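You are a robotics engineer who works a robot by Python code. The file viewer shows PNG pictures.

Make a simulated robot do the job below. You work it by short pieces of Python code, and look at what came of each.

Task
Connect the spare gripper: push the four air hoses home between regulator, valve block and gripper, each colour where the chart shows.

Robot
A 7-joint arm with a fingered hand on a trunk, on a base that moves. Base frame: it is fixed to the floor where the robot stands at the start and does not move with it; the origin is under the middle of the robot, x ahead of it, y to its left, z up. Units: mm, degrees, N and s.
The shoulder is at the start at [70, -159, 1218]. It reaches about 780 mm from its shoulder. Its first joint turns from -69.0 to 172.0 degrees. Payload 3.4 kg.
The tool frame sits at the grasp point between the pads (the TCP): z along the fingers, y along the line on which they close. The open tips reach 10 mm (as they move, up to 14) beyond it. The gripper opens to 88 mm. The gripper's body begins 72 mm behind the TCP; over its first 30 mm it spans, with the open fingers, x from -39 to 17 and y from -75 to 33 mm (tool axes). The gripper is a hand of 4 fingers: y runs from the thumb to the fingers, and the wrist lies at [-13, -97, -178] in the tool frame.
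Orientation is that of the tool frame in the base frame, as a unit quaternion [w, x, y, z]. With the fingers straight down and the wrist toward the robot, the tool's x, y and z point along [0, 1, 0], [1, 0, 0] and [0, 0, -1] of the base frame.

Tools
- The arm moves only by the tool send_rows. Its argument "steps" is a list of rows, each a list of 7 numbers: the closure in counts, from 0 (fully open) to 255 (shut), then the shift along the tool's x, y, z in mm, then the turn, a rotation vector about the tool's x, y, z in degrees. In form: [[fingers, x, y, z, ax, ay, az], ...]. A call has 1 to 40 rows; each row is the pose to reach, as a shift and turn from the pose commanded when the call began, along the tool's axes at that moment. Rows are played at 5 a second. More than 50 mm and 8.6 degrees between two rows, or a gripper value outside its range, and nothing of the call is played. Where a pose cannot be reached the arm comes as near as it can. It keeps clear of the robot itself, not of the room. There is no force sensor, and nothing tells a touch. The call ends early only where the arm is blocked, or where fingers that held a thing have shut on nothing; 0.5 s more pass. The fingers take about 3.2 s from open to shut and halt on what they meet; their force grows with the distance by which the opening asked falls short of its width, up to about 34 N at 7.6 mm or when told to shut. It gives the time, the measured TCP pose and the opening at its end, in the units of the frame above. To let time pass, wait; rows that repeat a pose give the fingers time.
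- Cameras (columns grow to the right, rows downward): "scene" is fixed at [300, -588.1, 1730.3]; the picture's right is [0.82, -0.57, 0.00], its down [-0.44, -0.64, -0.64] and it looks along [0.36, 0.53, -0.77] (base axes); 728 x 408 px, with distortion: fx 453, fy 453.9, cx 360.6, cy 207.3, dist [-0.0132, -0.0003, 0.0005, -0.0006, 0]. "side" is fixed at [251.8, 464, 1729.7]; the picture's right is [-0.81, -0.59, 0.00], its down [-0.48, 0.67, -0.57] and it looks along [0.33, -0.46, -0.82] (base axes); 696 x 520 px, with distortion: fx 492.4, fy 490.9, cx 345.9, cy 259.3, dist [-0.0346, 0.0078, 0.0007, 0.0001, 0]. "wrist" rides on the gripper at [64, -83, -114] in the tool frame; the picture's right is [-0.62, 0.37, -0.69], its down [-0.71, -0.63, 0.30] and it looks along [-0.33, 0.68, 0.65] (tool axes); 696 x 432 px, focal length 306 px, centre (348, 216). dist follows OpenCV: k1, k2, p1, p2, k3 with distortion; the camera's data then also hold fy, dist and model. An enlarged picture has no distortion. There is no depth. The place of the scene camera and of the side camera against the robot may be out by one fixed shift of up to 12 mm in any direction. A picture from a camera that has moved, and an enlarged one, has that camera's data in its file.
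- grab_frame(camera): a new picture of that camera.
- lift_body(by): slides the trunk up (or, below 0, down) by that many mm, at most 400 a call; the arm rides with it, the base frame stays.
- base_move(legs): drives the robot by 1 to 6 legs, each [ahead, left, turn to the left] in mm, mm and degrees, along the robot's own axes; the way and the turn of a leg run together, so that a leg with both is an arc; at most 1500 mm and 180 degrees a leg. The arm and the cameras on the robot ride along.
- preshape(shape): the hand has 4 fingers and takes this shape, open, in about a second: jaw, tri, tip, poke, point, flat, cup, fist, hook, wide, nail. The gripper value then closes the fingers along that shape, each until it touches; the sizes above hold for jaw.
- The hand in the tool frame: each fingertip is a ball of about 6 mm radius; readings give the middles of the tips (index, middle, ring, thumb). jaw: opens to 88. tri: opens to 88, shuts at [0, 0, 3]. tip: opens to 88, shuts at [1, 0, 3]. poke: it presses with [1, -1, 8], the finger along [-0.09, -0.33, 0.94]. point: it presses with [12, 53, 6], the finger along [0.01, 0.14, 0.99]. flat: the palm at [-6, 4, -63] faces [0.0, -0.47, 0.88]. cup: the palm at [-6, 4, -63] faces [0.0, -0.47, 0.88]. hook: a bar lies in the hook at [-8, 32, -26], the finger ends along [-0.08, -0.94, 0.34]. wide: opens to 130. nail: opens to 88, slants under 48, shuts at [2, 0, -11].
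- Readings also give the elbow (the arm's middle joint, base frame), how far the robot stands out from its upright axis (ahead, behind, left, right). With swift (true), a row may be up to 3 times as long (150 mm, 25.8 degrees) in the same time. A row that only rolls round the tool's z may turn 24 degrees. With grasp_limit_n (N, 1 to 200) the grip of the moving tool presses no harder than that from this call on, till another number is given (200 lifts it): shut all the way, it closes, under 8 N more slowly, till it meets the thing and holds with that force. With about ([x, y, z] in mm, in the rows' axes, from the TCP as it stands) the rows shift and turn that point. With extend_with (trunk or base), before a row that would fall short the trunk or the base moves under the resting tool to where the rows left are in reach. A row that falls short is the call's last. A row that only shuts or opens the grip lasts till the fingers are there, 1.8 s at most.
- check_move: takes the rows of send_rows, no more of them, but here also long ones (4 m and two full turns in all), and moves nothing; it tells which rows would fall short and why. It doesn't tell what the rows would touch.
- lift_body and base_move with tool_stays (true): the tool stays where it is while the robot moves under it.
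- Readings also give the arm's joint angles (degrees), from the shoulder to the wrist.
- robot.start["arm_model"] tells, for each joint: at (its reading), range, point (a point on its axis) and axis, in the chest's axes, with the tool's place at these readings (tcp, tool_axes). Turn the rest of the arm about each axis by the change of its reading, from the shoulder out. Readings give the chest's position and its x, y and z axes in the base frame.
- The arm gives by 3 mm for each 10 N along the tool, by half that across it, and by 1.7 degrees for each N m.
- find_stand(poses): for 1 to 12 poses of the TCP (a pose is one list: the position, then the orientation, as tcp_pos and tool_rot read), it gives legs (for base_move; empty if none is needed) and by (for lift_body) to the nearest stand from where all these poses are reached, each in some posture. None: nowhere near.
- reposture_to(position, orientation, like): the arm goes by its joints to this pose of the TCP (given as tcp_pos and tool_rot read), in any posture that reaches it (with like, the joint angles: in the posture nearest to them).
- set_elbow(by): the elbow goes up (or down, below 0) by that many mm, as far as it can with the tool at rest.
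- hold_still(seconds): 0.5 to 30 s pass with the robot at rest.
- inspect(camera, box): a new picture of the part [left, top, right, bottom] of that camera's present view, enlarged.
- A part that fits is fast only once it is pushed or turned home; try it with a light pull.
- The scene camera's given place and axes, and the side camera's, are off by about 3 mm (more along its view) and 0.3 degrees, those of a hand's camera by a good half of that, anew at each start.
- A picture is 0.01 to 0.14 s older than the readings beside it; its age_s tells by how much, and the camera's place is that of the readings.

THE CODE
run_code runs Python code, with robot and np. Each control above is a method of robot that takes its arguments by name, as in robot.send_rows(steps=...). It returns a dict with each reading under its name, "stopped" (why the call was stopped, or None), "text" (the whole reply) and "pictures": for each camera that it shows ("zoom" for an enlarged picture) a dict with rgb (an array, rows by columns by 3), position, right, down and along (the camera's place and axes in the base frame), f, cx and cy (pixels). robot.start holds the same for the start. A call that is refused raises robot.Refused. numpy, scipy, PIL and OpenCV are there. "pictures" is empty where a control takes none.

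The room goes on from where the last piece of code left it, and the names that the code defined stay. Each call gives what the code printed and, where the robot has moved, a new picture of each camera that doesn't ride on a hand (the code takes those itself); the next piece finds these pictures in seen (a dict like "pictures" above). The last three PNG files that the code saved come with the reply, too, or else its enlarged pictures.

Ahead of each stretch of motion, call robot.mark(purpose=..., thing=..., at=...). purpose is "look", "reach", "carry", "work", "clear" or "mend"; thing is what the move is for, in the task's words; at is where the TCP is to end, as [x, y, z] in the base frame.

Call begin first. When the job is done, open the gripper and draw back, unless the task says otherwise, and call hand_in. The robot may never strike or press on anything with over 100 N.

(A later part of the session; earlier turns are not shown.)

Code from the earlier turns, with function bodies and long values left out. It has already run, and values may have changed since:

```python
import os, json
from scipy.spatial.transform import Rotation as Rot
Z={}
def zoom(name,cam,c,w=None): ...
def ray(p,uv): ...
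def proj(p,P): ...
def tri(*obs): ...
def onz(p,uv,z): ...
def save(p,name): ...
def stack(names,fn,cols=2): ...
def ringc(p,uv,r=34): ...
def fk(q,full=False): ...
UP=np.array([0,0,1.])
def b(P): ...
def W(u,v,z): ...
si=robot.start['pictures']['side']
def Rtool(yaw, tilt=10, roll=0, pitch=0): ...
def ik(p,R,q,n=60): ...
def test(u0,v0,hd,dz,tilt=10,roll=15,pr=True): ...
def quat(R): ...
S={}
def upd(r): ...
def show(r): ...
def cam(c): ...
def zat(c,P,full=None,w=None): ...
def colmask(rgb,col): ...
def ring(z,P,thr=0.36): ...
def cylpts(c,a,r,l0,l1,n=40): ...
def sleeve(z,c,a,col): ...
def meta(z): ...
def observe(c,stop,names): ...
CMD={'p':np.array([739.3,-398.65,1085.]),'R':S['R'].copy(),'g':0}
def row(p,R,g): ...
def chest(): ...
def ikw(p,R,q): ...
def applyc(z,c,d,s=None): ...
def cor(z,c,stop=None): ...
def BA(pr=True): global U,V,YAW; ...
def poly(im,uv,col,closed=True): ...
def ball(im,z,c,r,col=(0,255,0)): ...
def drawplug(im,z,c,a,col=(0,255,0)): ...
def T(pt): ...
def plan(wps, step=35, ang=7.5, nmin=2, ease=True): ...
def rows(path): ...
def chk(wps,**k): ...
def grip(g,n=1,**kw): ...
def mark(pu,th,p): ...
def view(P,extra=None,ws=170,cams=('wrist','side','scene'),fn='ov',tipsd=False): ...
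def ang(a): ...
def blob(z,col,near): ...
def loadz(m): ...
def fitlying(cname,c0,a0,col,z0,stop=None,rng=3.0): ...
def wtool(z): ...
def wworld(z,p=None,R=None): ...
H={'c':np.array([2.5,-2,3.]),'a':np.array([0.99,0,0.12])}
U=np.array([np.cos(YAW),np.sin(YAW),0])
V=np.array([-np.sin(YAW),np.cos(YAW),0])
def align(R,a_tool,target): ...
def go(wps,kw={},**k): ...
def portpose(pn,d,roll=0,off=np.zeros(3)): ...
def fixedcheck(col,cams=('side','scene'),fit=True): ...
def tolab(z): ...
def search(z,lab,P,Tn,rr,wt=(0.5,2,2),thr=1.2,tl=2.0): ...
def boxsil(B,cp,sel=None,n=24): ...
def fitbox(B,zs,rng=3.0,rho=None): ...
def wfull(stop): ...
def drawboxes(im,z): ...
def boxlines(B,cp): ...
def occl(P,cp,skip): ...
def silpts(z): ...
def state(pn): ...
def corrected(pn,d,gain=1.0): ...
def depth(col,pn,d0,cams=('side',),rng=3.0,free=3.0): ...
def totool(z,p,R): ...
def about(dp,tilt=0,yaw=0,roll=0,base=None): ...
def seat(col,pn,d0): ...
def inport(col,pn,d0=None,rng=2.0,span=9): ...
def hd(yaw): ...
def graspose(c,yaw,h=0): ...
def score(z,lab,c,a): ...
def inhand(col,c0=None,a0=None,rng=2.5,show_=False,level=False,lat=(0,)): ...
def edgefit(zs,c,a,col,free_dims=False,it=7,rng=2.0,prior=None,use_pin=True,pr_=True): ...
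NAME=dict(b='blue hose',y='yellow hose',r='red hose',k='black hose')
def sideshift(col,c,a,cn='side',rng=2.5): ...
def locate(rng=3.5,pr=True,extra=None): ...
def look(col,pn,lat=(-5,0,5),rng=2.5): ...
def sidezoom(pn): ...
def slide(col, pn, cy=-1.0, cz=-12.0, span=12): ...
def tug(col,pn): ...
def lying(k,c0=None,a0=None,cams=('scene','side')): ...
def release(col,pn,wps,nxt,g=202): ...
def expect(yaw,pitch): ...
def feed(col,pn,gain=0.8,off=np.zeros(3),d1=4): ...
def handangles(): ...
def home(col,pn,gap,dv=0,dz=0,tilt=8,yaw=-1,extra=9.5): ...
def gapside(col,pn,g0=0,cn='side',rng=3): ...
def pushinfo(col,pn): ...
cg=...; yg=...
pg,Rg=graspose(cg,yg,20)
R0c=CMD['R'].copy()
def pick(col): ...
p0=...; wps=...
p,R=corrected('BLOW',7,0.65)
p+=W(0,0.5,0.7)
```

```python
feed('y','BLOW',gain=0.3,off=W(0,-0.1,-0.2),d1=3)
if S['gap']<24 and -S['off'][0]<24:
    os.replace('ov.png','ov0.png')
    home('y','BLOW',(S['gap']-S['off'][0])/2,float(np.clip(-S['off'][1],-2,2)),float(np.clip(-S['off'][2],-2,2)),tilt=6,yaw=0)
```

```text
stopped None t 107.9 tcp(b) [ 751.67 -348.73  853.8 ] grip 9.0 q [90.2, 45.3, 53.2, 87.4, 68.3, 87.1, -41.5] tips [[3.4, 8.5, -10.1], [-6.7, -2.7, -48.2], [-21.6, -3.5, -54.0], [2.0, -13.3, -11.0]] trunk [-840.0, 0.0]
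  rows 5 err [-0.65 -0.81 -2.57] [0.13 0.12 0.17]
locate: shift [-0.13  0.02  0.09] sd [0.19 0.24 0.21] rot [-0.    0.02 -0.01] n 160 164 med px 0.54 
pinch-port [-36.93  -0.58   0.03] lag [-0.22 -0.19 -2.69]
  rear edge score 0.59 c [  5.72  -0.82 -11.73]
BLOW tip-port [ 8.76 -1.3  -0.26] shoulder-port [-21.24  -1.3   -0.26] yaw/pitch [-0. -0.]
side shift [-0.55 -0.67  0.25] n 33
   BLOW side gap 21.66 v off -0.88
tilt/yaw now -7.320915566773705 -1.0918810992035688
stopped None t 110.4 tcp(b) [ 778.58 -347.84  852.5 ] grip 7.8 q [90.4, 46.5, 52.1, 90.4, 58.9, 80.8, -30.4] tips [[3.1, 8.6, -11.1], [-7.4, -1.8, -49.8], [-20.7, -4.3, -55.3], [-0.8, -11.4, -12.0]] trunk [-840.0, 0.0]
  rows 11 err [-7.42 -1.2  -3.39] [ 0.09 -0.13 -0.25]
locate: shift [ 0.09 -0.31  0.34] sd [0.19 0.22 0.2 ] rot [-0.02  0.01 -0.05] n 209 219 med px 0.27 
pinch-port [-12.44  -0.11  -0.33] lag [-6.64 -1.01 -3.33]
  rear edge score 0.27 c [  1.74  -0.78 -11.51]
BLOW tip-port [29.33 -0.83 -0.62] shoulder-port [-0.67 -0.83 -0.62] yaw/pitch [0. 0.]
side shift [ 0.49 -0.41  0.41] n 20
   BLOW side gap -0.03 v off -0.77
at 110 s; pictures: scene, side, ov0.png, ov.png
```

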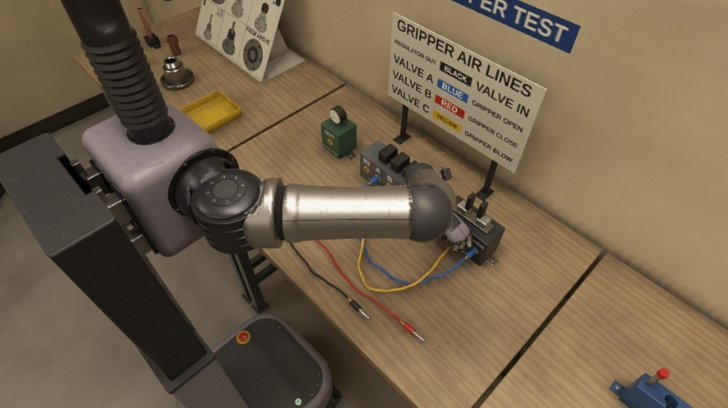

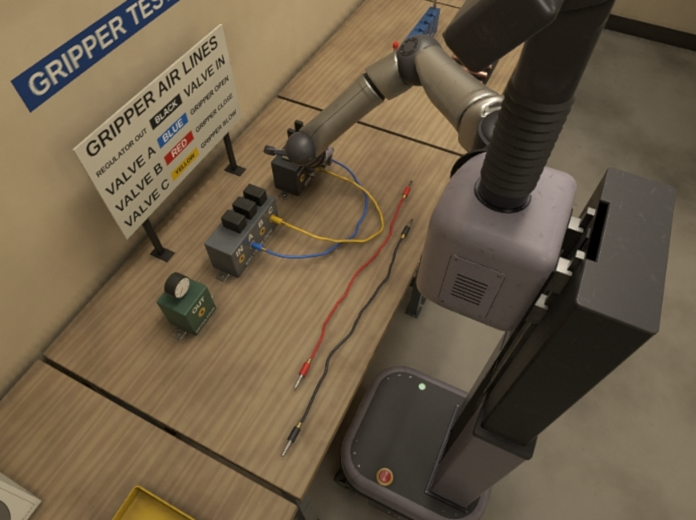

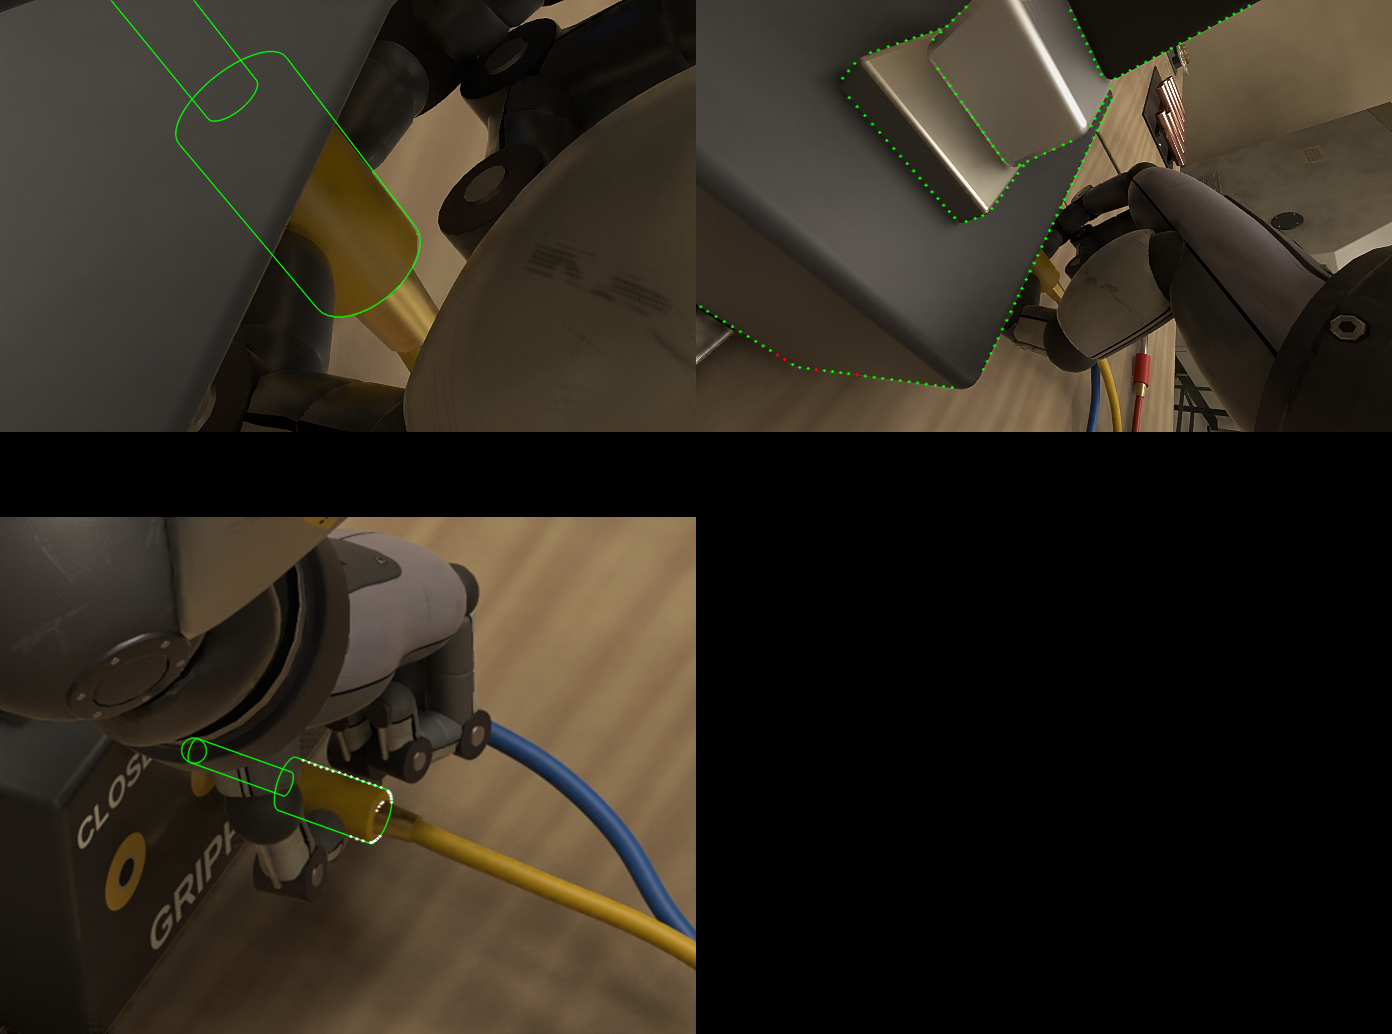

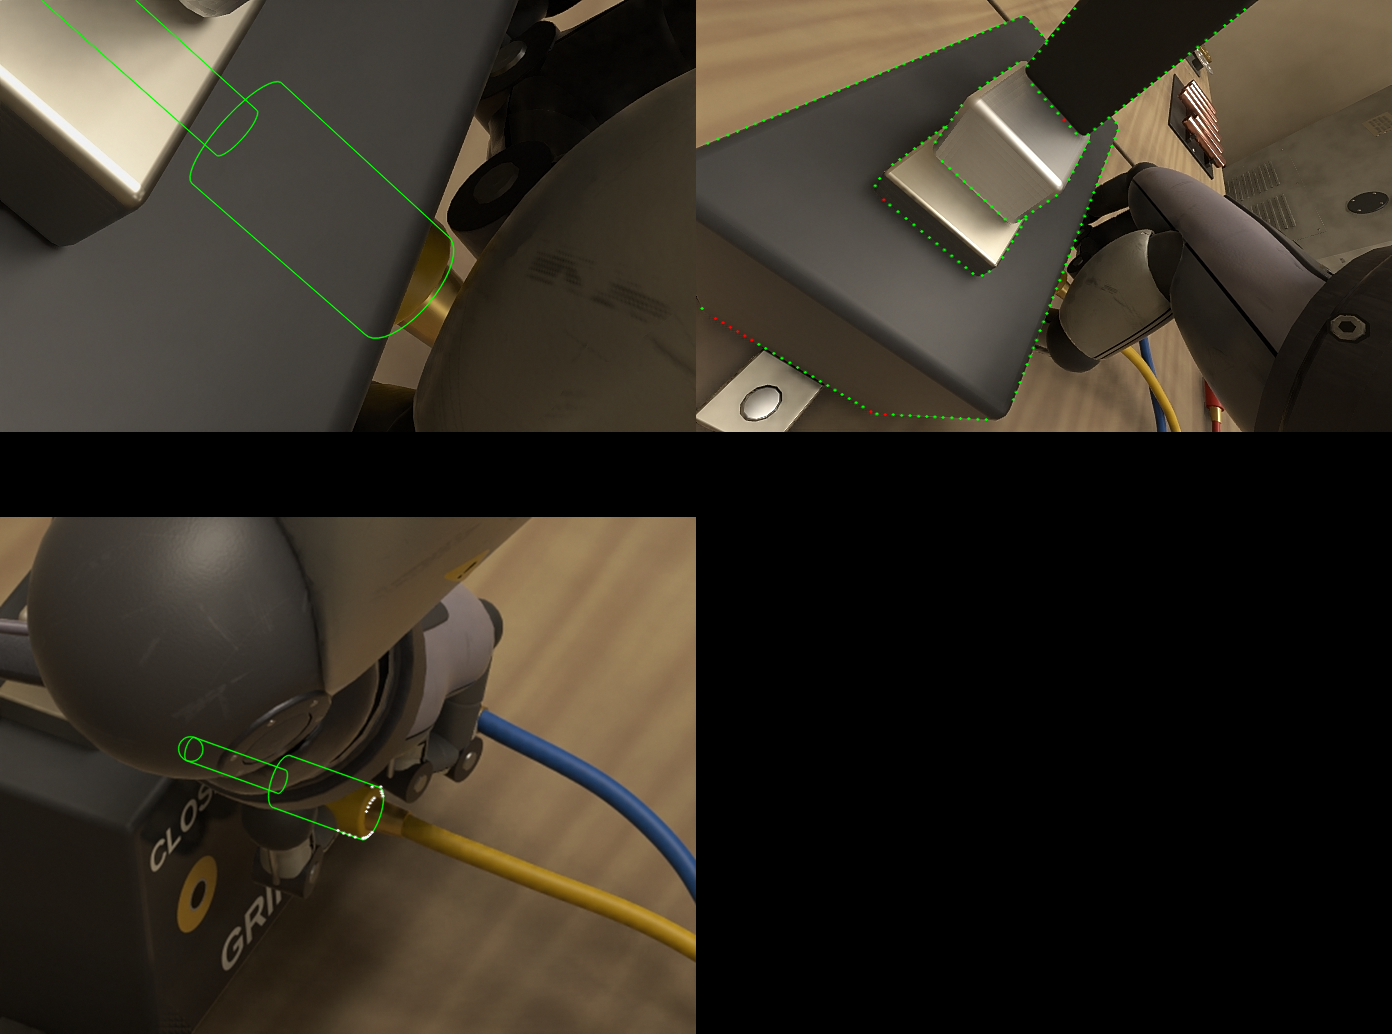

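```python
tug('y','BLOW')
cg,yg=lying('rR')
if S['gap']<0.6:
    pg,Rg=graspose(cg,yg,20)
    p0=CMD['p'].copy();R0c=CMD['R'].copy()
    wps=[(p0+24*UP-10*U,R0c,198),(W(690,-360,900),Rtool(-30,3,0),184),(W(575,-398,868),Rtool(-80,0,0),184),(pg,Rg,184)]
    release('y','BLOW',wps,'r',g=205)
```

```text
stopped None t 112.1 tcp(b) [ 775.06 -348.27  854.3 ] grip 8.4 q [91.1, 47.7, 51.7, 92.7, 58.0, 81.3, -29.6] tips [[2.7, 8.9, -11.0], [-7.4, -1.8, -49.8], [-20.4, -4.2, -54.4], [4.0, -14.0, -11.6]] trunk [-840.0, 0.0]
  rows 6 err [ 1.07 -1.62 -1.59] [ 0.07 -0.24  0.09]
locate: shift [ 0.25  0.52 -0.74] sd [0.19 0.24 0.21] rot [-0.01  0.03 -0.06] n 189 213 med px 0.37 
pinch-port [-15.81  -0.09   0.66] lag [ 2.02 -1.01 -2.35]
  rear edge score 0.47 c [  5.72  -0.8  -11.08]
BLOW tip-port [29.96 -0.81  0.36] shoulder-port [-0.04 -0.81  0.36] yaw/pitch [0. 0.]
side shift [0.17 0.01 0.05] n 20
   BLOW side gap -0.16 v off -0.03
  fit n [78] med px 0.18 [-0.02  0.01]
scene [ 557.61 -404.26  826.38] [-87.  -0.]
  fit n [81] med px 0.22 [-0.05  0.  ]
side [ 557.22 -404.29  826.38] [-87.1   0. ]
14 rows: every row is in reach
stopped None t 113.6 tcp(b) [ 773.86 -348.78  854.9 ] grip 17.7 q [91.2, 47.9, 51.6, 93.0, 58.0, 81.4, -29.4] tips [[1.9, 15.3, -10.4], [-7.8, -3.6, -39.9], [-21.1, -6.1, -47.5], [2.1, -14.6, -11.0]] trunk [-840.0, 0.0]
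  err [-0.13 -2.13 -0.99]
stopped None t 116.9 tcp(b) [ 555.57 -402.39  831.3 ] grip 23.0 q [87.8, 76.9, 52.3, 100.9, 95.1, 85.6, 19.3] tips [[2.6, 18.5, -10.5], [-8.1, -3.7, -40.1], [-20.9, -5.3, -47.0], [1.9, -19.0, -11.2]] trunk [-840.0, 0.0]
  rows 14 err [-0.57 -3.56 -4.2 ] [ 0.08 -0.09  0.03]
  scores [(48, -0.0), (44, 0.1)]
in hand c [1.99 0.85 6.26] yaw/pitch [-0.4 -0.1] | world [ 554.84 -404.41  825.04] [-86.6  -0. ]
at 117 s; pictures: scene, side, ly.png, ov.png
```

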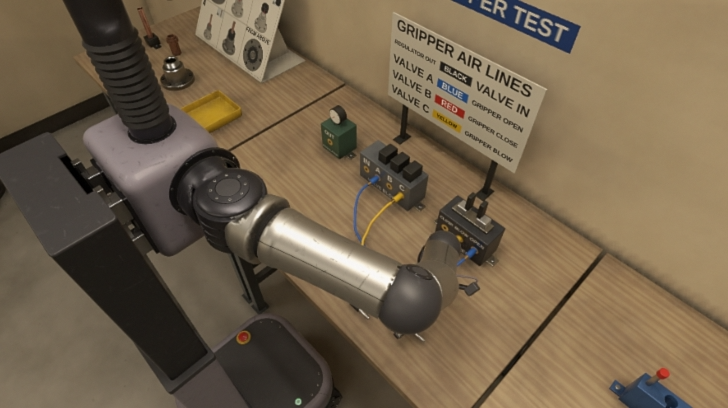

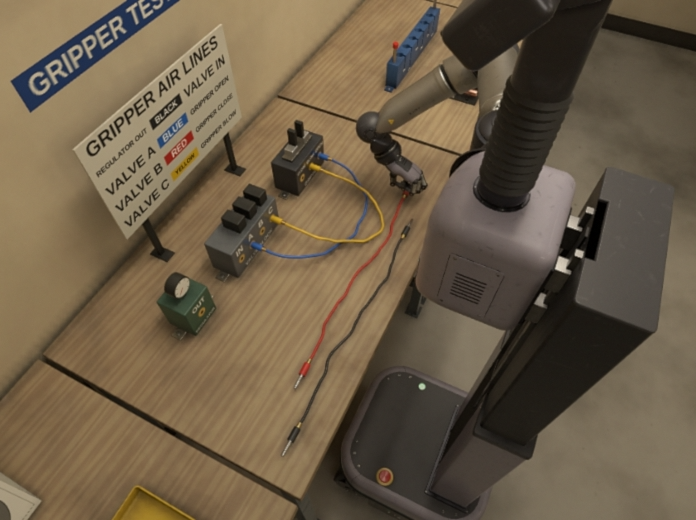

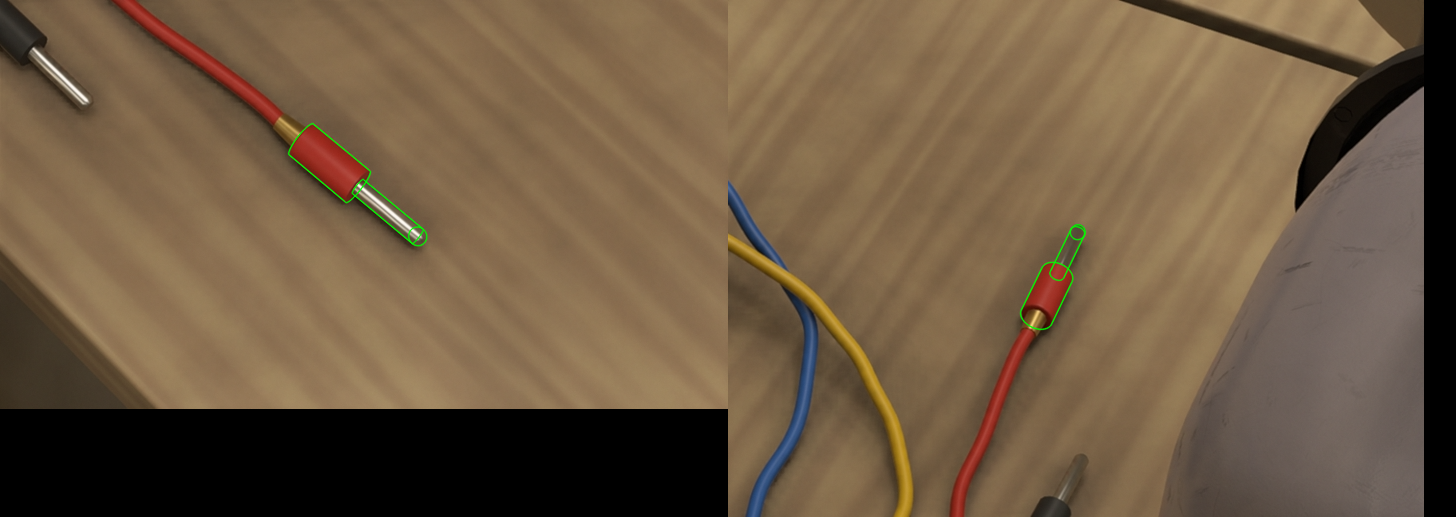

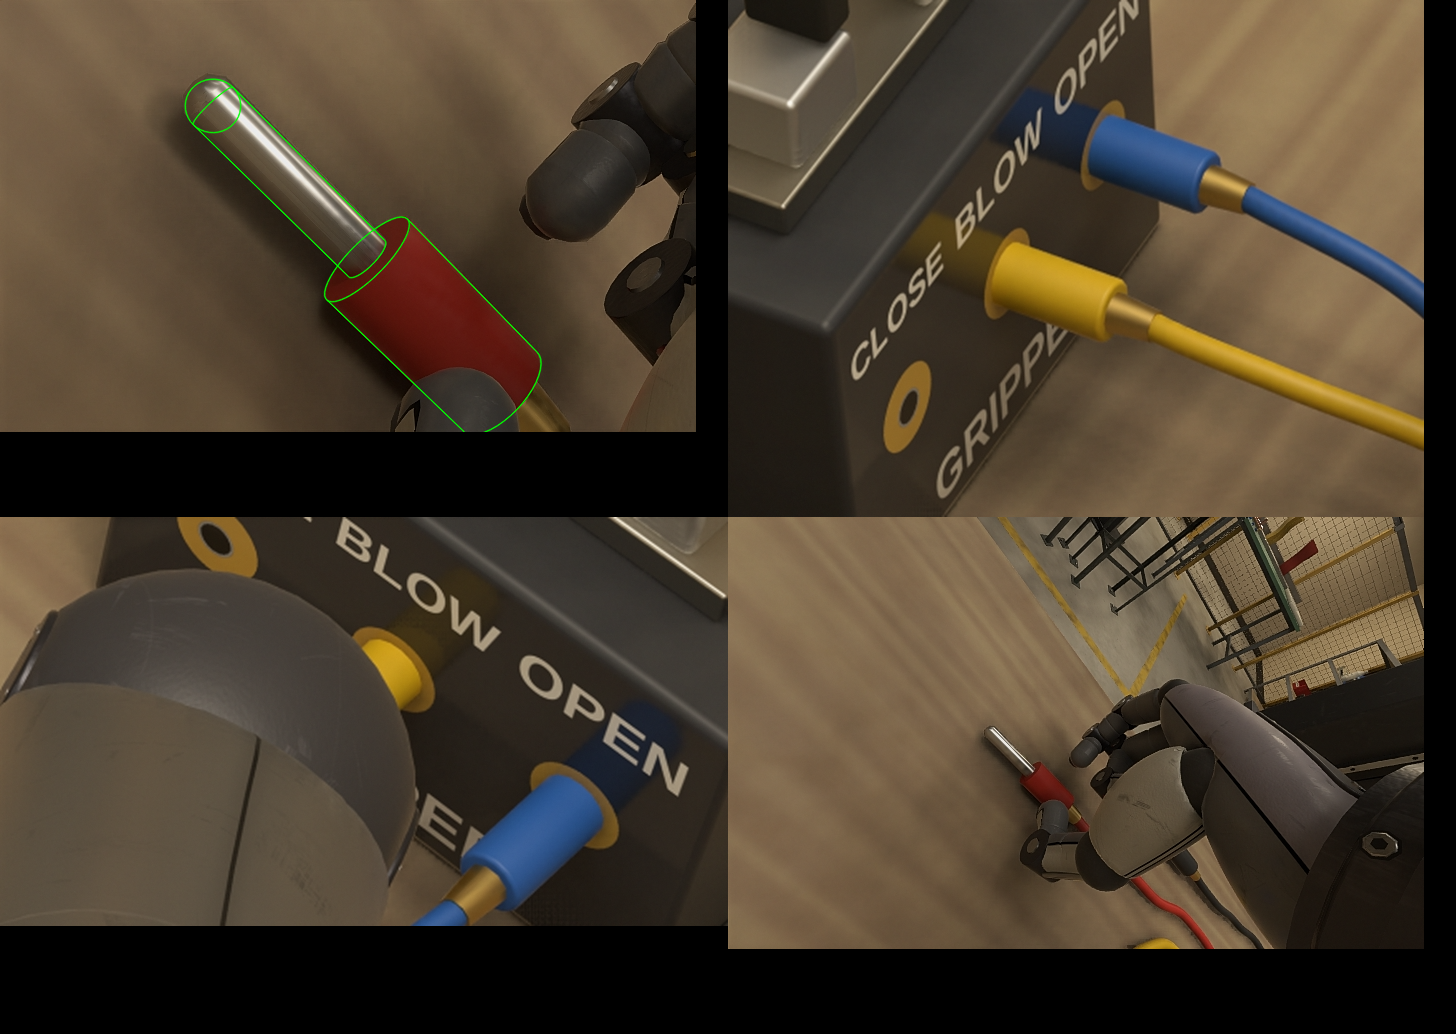

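```python
H['c']=np.array([2.4,0.2,5.6])
if pick('r'):
    expect(4,-6);p,R=portpose('CLOSE',14,-3,W(0,1.3,3.0));p0=CMD['p'].copy()
    wps=[(p0+18*UP,CMD['R'],255),(W(578,-372,895),Rtool(-62,-2,0),255),(W(685,-312,888),Rtool(-12,-4,-3),255),(p,R,255)]
    if 'every row' in chk(wps,step=18,ang=8):
        mark('carry','red hose',p);r=go(wps,step=18,ang=8)
        if not r['stopped']:look('r','CLOSE')
```

```text
stopped None t 118.1 tcp(b) [ 554.32 -396.51  815.2 ] grip 23.1 q [85.6, 74.5, 51.4, 99.5, 95.5, 82.3, 19.8] tips [[2.6, 18.5, -10.5], [-8.1, -3.7, -40.1], [-20.9, -5.3, -47.0], [1.9, -19.0, -11.2]] trunk [-840.0, 0.0]
  rows 4 err [-1.05 -1.26 -2.4 ] [ 0.08 -0.09  0.03]
stopped None t 119.5 tcp(b) [ 554.25 -396.29  814.8 ] grip 11.2 q [85.5, 74.4, 51.4, 99.5, 95.5, 82.2, 19.8] tips [[3.1, 10.3, -10.7], [-7.3, -2.6, -45.1], [-21.1, -4.8, -50.3], [2.4, -12.8, -12.3]] trunk [-840.0, 0.0]
  err [-1.12 -1.05 -2.8 ]
  scores [(40, 0.0), (29, -7.3), (39, 0.1), (39, 0.1), (39, 0.1), (39, 0.1)]
in hand c [  8.36  -0.32 -11.44] yaw/pitch [-1.6 -0.1] | world [ 555.   -404.65  826.22] [-85.2  -0. ]
16 rows: every row is in reach
stopped None t 123.3 tcp(b) [ 726.18 -304.02  855.  ] grip 8.0 q [90.4, 44.9, 53.4, 98.9, 64.9, 90.1, -33.7] tips [[2.5, 8.0, -9.7], [-6.4, -2.3, -49.4], [-21.1, -3.5, -54.3], [2.7, -14.2, -10.1]] trunk [-840.0, 0.0]
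  rows 16 err [-0.89 -2.3  -2.31] [ 0.05 -0.2   0.17]
  scores [(58, -0.0), (58, -0.0), (58, -0.0), (27, -6.5), (58, -0.1), (58, -0.0), (58, -0.0), (58, 0.0)]
in hand c [  8.98  -1.83 -12.17] yaw/pitch [ 4.1 -6.3] | world [ 736.18 -300.93  866.07] [0.1 0.5]
locate: shift [-0.52  0.19 -0.28] sd [0.3  0.36 0.5 ] rot [-0.01 -0.02 -0.05] n 76 83 med px 0.49 
CLOSE tip-port [-15.16   1.44   0.55] shoulder-port [-45.16   1.41   0.29] yaw/pitch [0.1 0.5]
side shift [-0.11 -0.16  0.07] n 29
locate: shift [-0.51  0.16 -0.22] sd [0.29 0.35 0.46] rot [ 0.    0.   -0.03] n 78 83 med px 0.26 [-0.38  0.12]
CLOSE tip-port [-15.16   1.42   0.61] shoulder-port [-45.15   1.37   0.36] yaw/pitch [0.1 0.5]
at 123 s; pictures: scene, side, pk.png, ov.png
```

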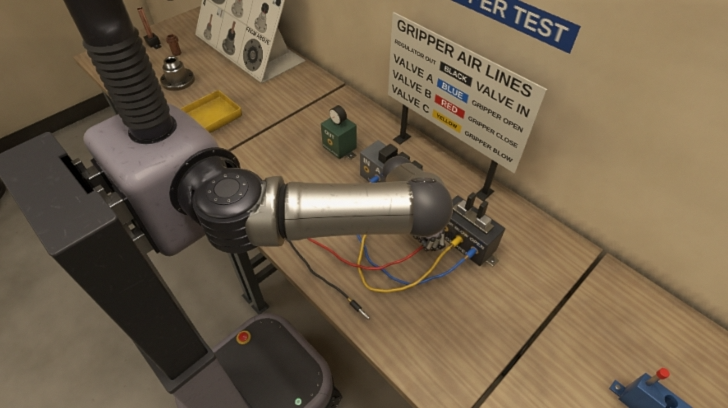

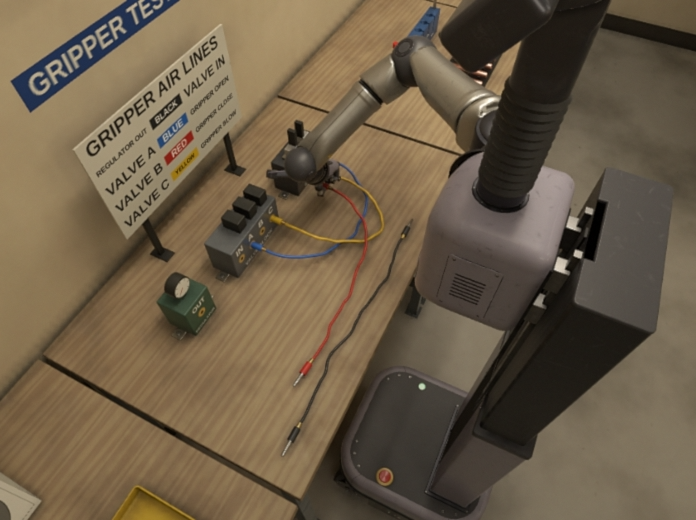

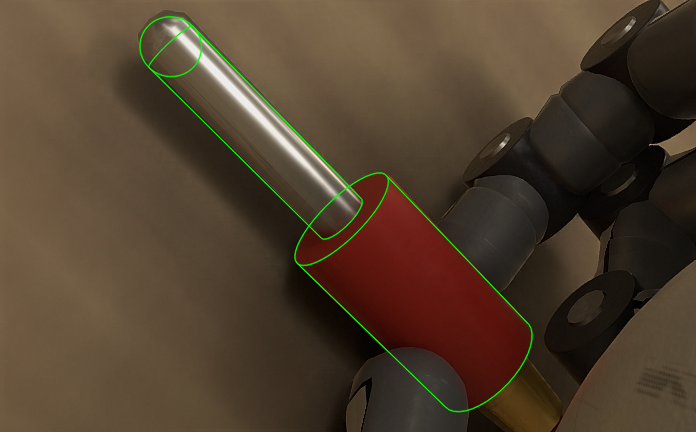

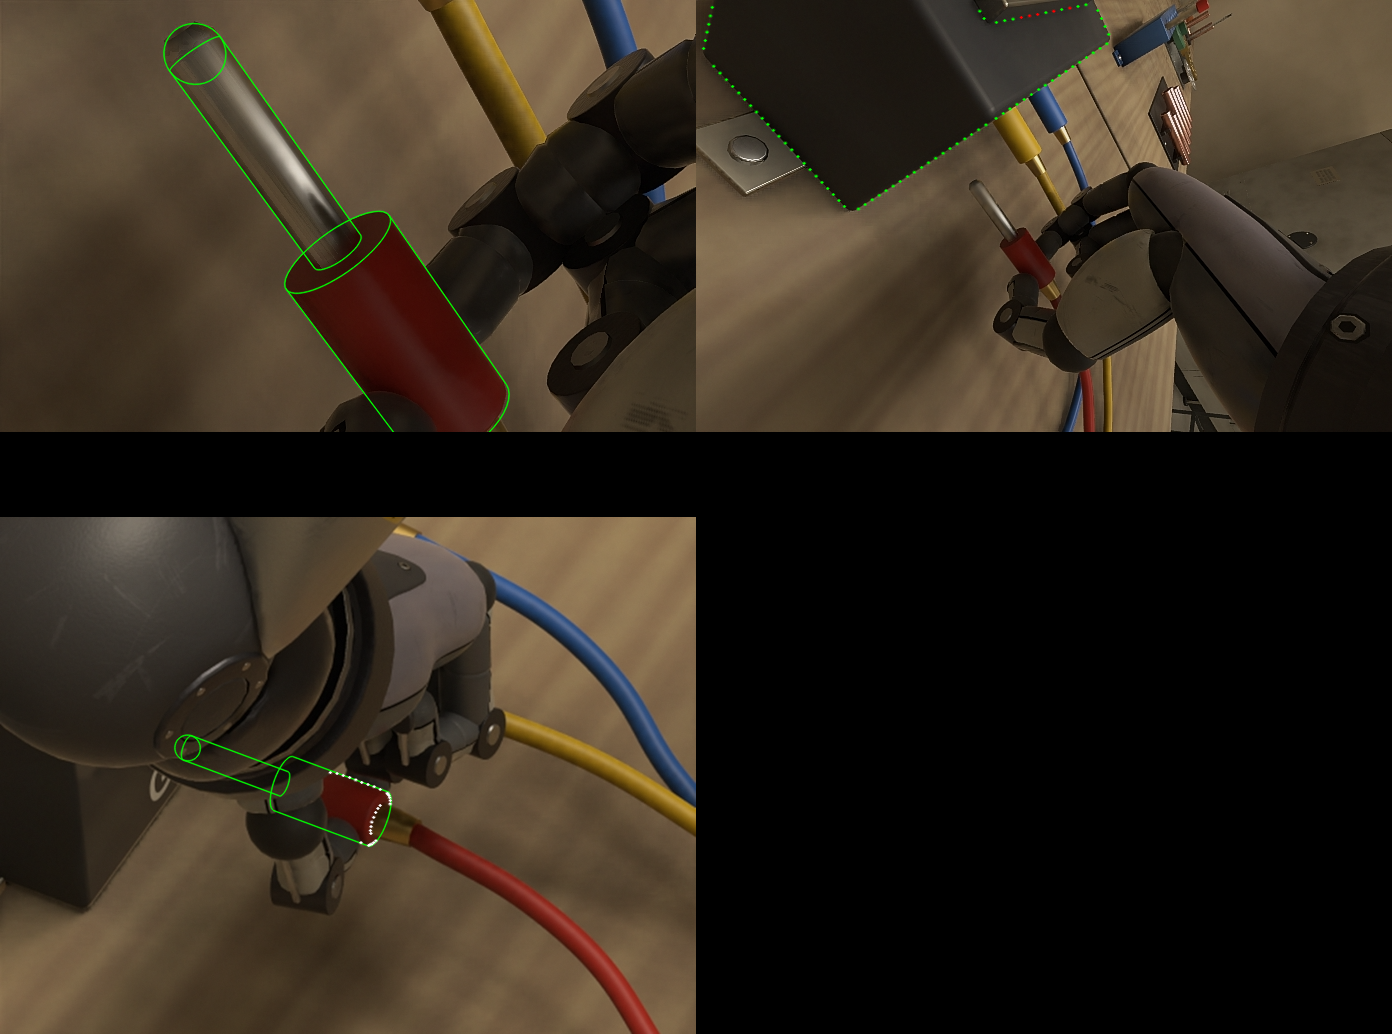

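```python
def insert(col,pn,gain=0.5,off=np.zeros(3),d1=4,tilt=6,yaw=0):
    feed(col,pn,gain=gain,off=off,d1=d1)
    if S['gap']<24 and -S['off'][0]<24 and S['r']['grip_width']>5.5:
        os.replace('ov.png','ov0.png')
        home(col,pn,(S['gap']-S['off'][0])/2,float(np.clip(-S['off'][1],-2,2)),float(np.clip(-S['off'][2],-2,2)),tilt=tilt,yaw=yaw,extra=10)
insert('r','CLOSE',off=W(0,0.6,0.4),tilt=4,yaw=2)
```

```text
stopped None t 125.0 tcp(b) [ 752.46 -304.45  854.5 ] grip 8.3 q [89.8, 41.4, 54.3, 91.7, 66.7, 88.9, -37.5] tips [[4.2, 9.2, -10.0], [-6.4, -2.3, -49.4], [-21.1, -3.5, -54.3], [2.2, -12.8, -11.1]] trunk [-840.0, 0.0]
  rows 7 err [ 0.8  -1.96 -2.82] [ 0.06 -0.21  0.2 ]
locate: shift [-0.53  0.94 -0.55] sd [0.29 0.31 0.3 ] rot [ 0.02 -0.02 -0.05] n 122 124 med px 0.49 
pinch-port [-37.43   1.44   1.1 ] lag [ 0.34  0.07 -2.69]
  rear edge score 0.68 c [  8.48  -1.39 -12.74]
CLOSE tip-port [11.12  1.74  1.55] shoulder-port [-18.88   1.74   1.55] yaw/pitch [0. 0.]
side shift [-0.24  0.34 -0.29] n 29
   CLOSE side gap 19.26 v off 0.58
tilt/yaw now -6.426729440180354 3.6399015873249883
stopped None t 127.6 tcp(b) [ 777.4  -303.24  853.6 ] grip 7.1 q [89.2, 41.0, 53.8, 91.0, 60.8, 85.0, -29.2] tips [[3.2, 7.7, -11.3], [-7.4, -2.0, -48.6], [-21.1, -3.7, -55.5], [0.1, -11.9, -12.4]] trunk [-840.0, 0.0]
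  rows 10 err [-5.37  0.94 -1.61] [-0.07  0.07  0.15]
locate: shift [-0.61 -0.37 -1.19] sd [0.27 0.29 0.28] rot [ 0.03  0.03 -0.08] n 164 164 med px 0.27 
pinch-port [-15.12  -0.14  -1.17] lag [-6.49  0.22 -3.38]
  rear edge score 0.68 c [  4.99  -1.71 -12.03]
CLOSE tip-port [29.84  0.16 -0.71] shoulder-port [-0.16  0.16 -0.71] yaw/pitch [0. 0.]
side shift [ 0.   -1.01  0.63] n 16
   CLOSE side gap -0.17 v off -1.54
at 128 s; pictures: scene, side, ov0.png, ov.png
```

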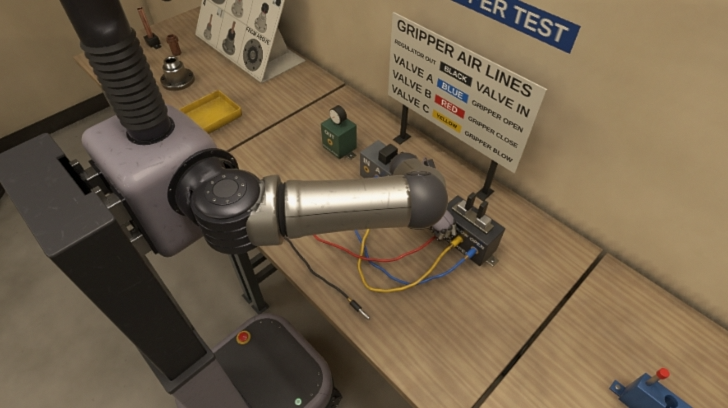

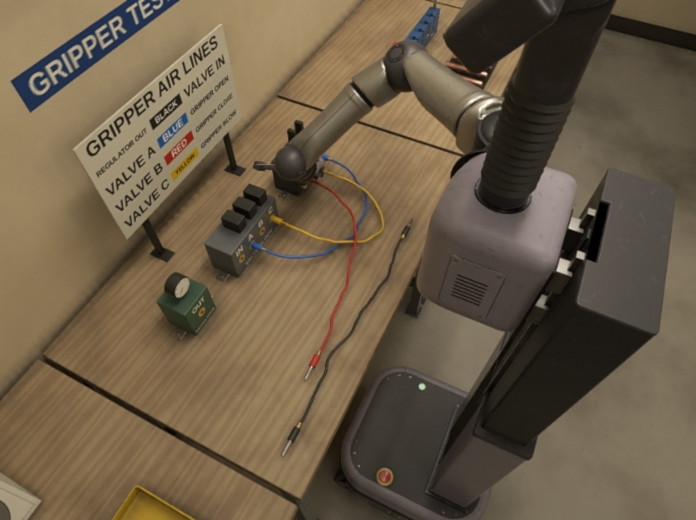

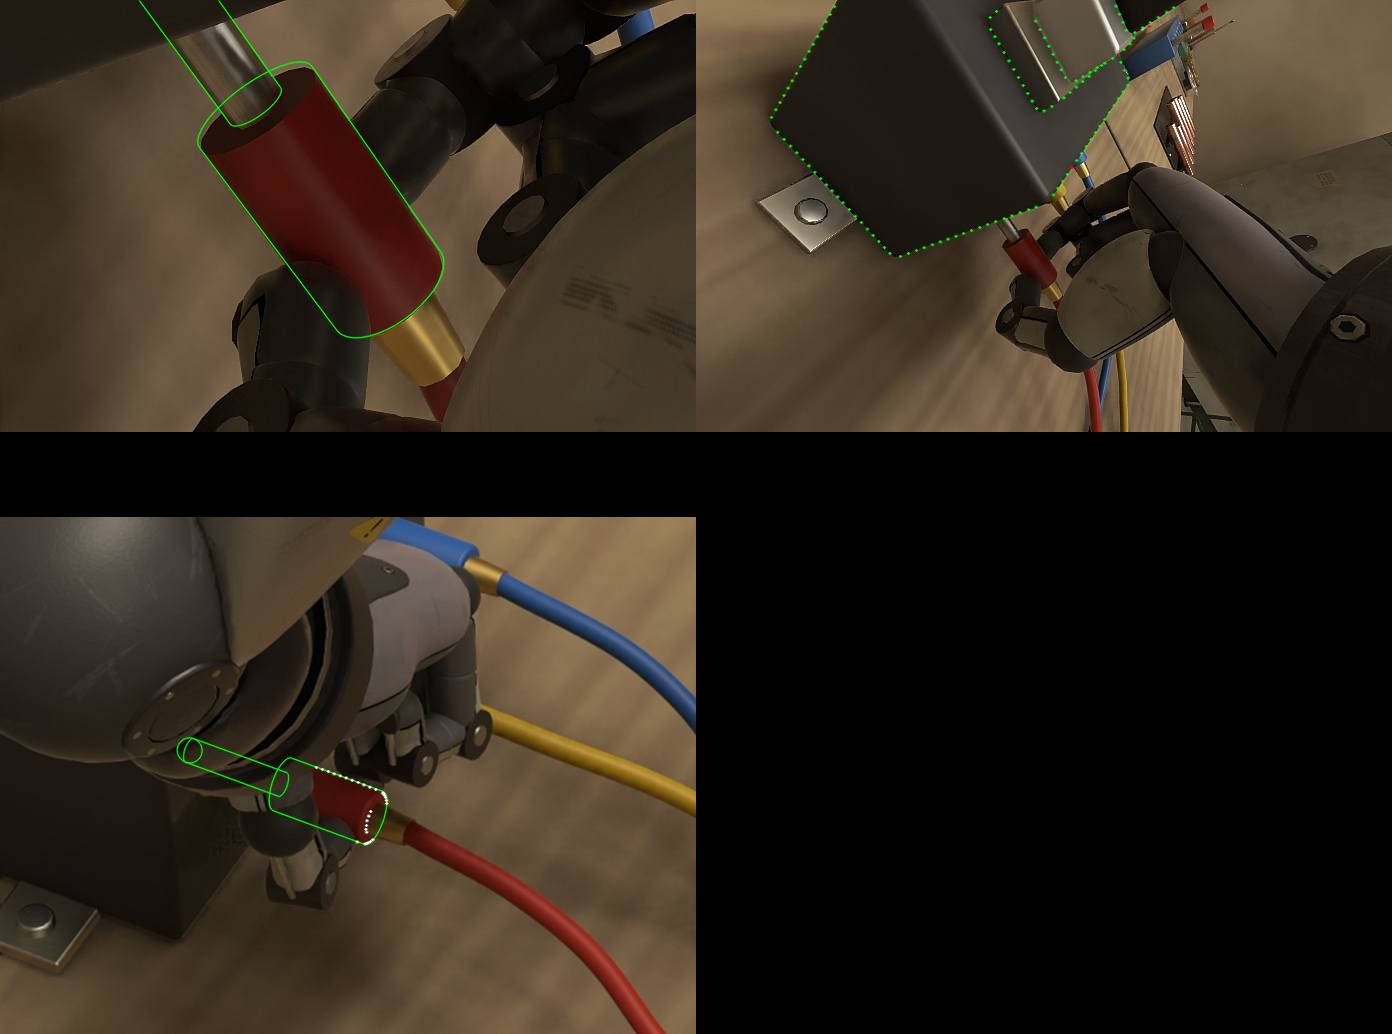

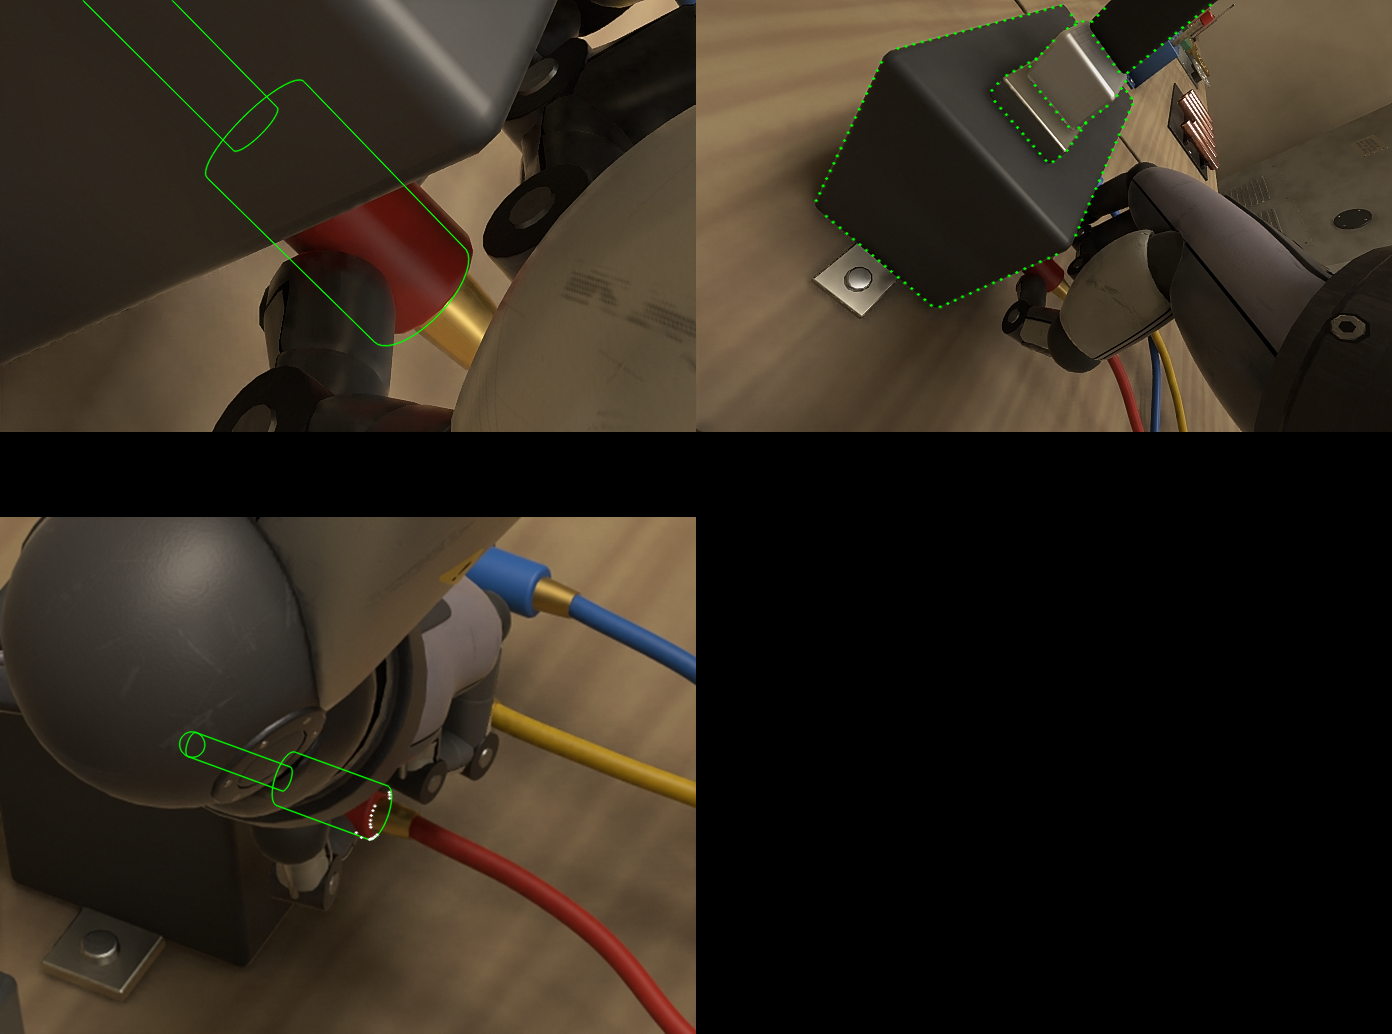

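```python
tug('r','CLOSE')
c0=onz(cor(si,'side'),(315,360),826.4);a0=onz(cor(si,'side'),(306,379),826.4)-c0
cg,yg=lying('rL',c0,a0/np.linalg.norm(a0),cams=('side',))
pg,Rg=graspose(cg,yg,20)
p0=CMD['p'].copy();R0c=CMD['R'].copy()
wps=[(p0+24*UP-10*U,R0c,198),(W(700,-235,905),Rtool(18,3,0),186),(W(570,30,885),Rtool(yg-10,0,0),186),(pg,Rg,186)]
CMD['g']=205;chk(wps+[(pg-20*UP,Rg,186)]);CMD['g']=255
print(ikw(pg,Rg,[80,12,46,124,24,85,-44]))
```

```text
stopped None t 129.3 tcp(b) [ 773.83 -304.57  853.1 ] grip 7.3 q [89.9, 42.0, 53.3, 93.2, 60.3, 85.5, -28.1] tips [[3.7, 7.2, -10.5], [-7.4, -2.0, -48.6], [-21.5, -4.6, -53.9], [2.9, -12.9, -10.9]] trunk [-840.0, 0.0]
  rows 6 err [ 3.07 -0.4  -2.11] [-0.07  0.07  0.15]
locate: shift [-0.11  0.15 -0.33] sd [0.28 0.29 0.28] rot [ 0.02 -0.01 -0.03] n 161 161 med px 0.26 
pinch-port [-18.27  -0.22   0.03] lag [ 2.37  0.14 -2.19]
  rear edge score 0.81 c [  8.48  -1.6  -11.78]
CLOSE tip-port [30.18  0.08  0.48] shoulder-port [0.18 0.08 0.48] yaw/pitch [-0.  0.]
side shift [ 0.19 -0.44  0.33] n 14
   CLOSE side gap -0.36 v off -0.72
  fit n [80] med px 0.21 [-0.04 -0.01]
side [548.56  94.24 826.38] [91.7  0. ]
17 rows: every row is in reach
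(array([ 71.76,  -4.45,  57.44, 115.67,  30.68,  96.74, -47.94]), np.float64(1.2789769243681803e-13), np.float64(0.0), array([ 327.95, -111.37, -100.66]))
at 129 s; pictures: scene, side, ov.png, ly.png
```

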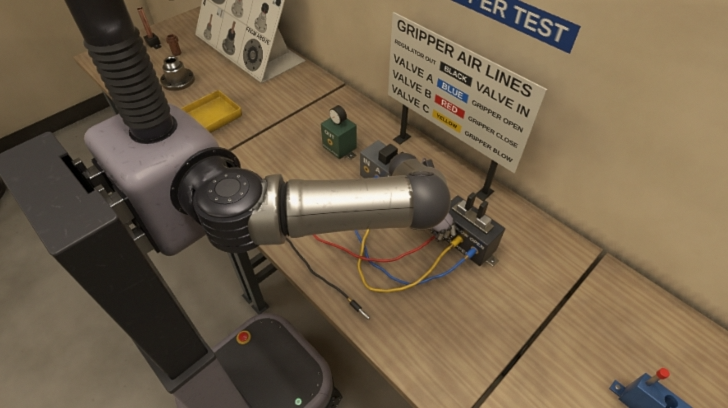

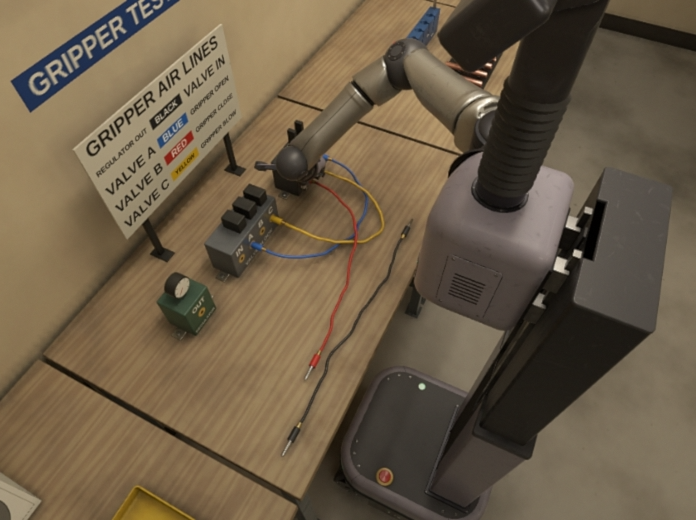

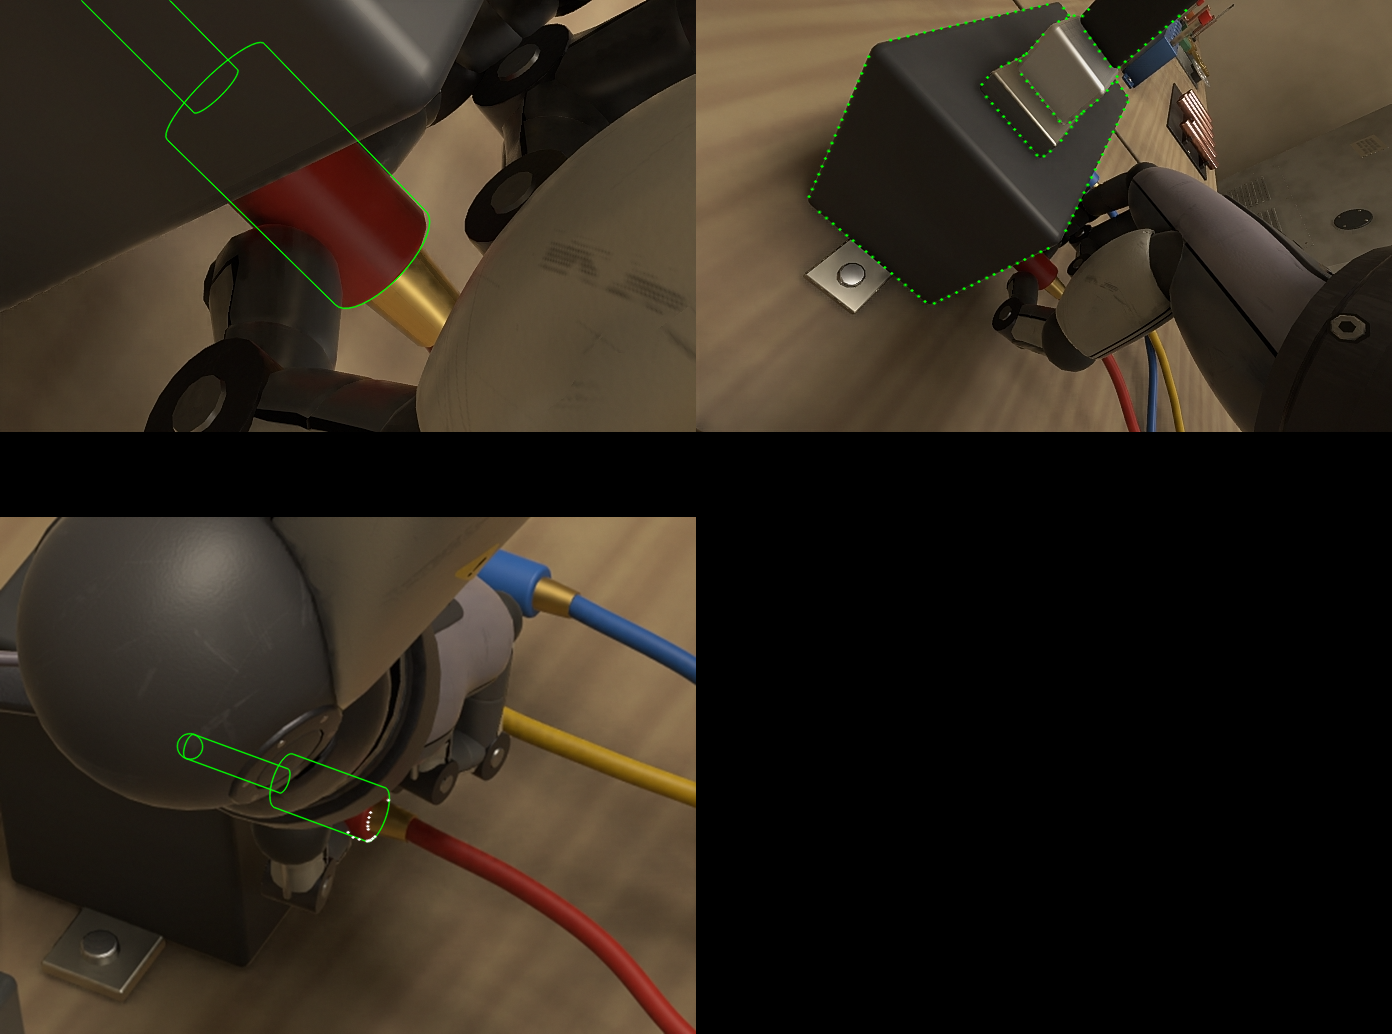

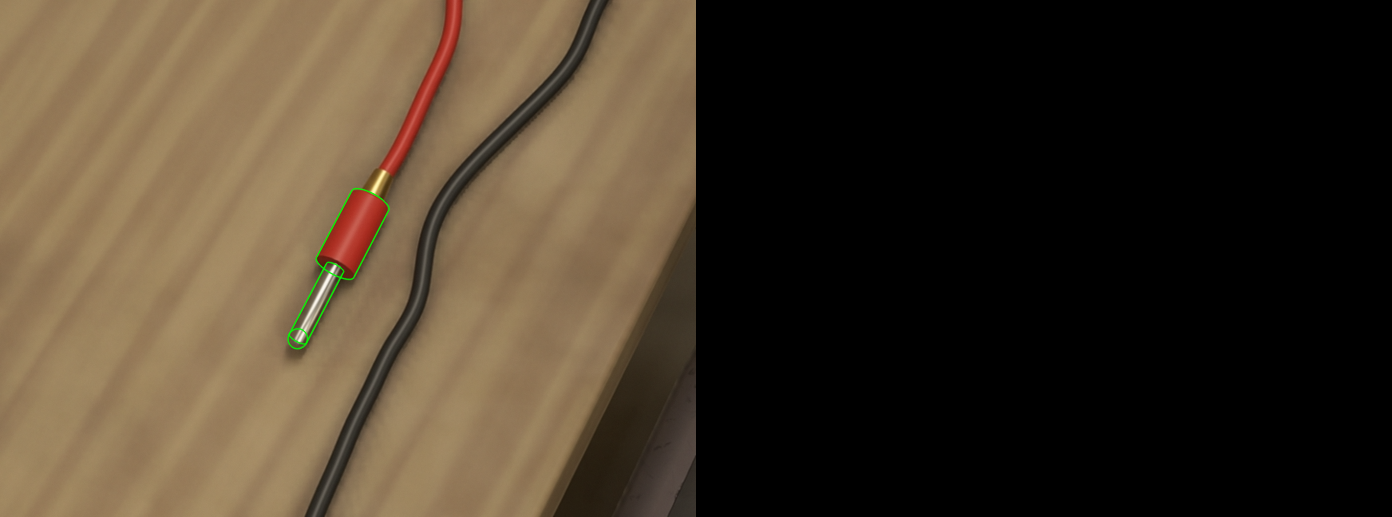

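```python
zc=cor(Z['tmp'],'side');print('black hose',b(onz(zc,(425,255),822.5)),b(onz(zc,(430,225),822.5)))
pg+=1.0*U+1.5*V
wps=[(p0+24*UP-10*U,R0c,198),(W(700,-235,905),Rtool(18,3,0),194),(W(570,30,885),Rtool(yg-10,0,0),194),(pg,Rg,194)]
release('r','CLOSE',wps,'r',g=205)
```

```text
black hose [524.3   89.04 822.5 ] [527.69  78.91 822.5 ]
16 rows: every row is in reach
stopped None t 130.8 tcp(b) [ 772.16 -304.29  853.9 ] grip 18.2 q [89.9, 42.1, 53.3, 93.5, 60.2, 85.5, -28.0] tips [[2.0, 14.7, -11.0], [-7.1, -2.5, -40.1], [-20.1, -6.3, -47.5], [1.8, -15.3, -12.5]] trunk [-840.0, 0.0]
  err [ 1.39 -0.12 -1.31]
stopped None t 135.3 tcp(b) [550.62  88.21 832.7 ] grip 20.7 q [81.0, -10.1, 52.1, 115.6, 38.1, 89.9, -39.6] tips [[2.1, 16.5, -11.4], [-6.8, -3.0, -40.1], [-20.1, -6.3, -47.5], [1.8, -15.3, -12.5]] trunk [-840.0, 0.0]
  rows 16 err [-0.1  -2.07 -2.8 ] [0.26 0.23 0.11]
  scores [(56, 0.0), (56, 0.0)]
in hand c [ 5.83 -2.97  5.49] yaw/pitch [-0.1  0.3] | world [547.45  93.97 827.25] [91.9 -0. ]
at 135 s; pictures: scene, side, ov.png
```

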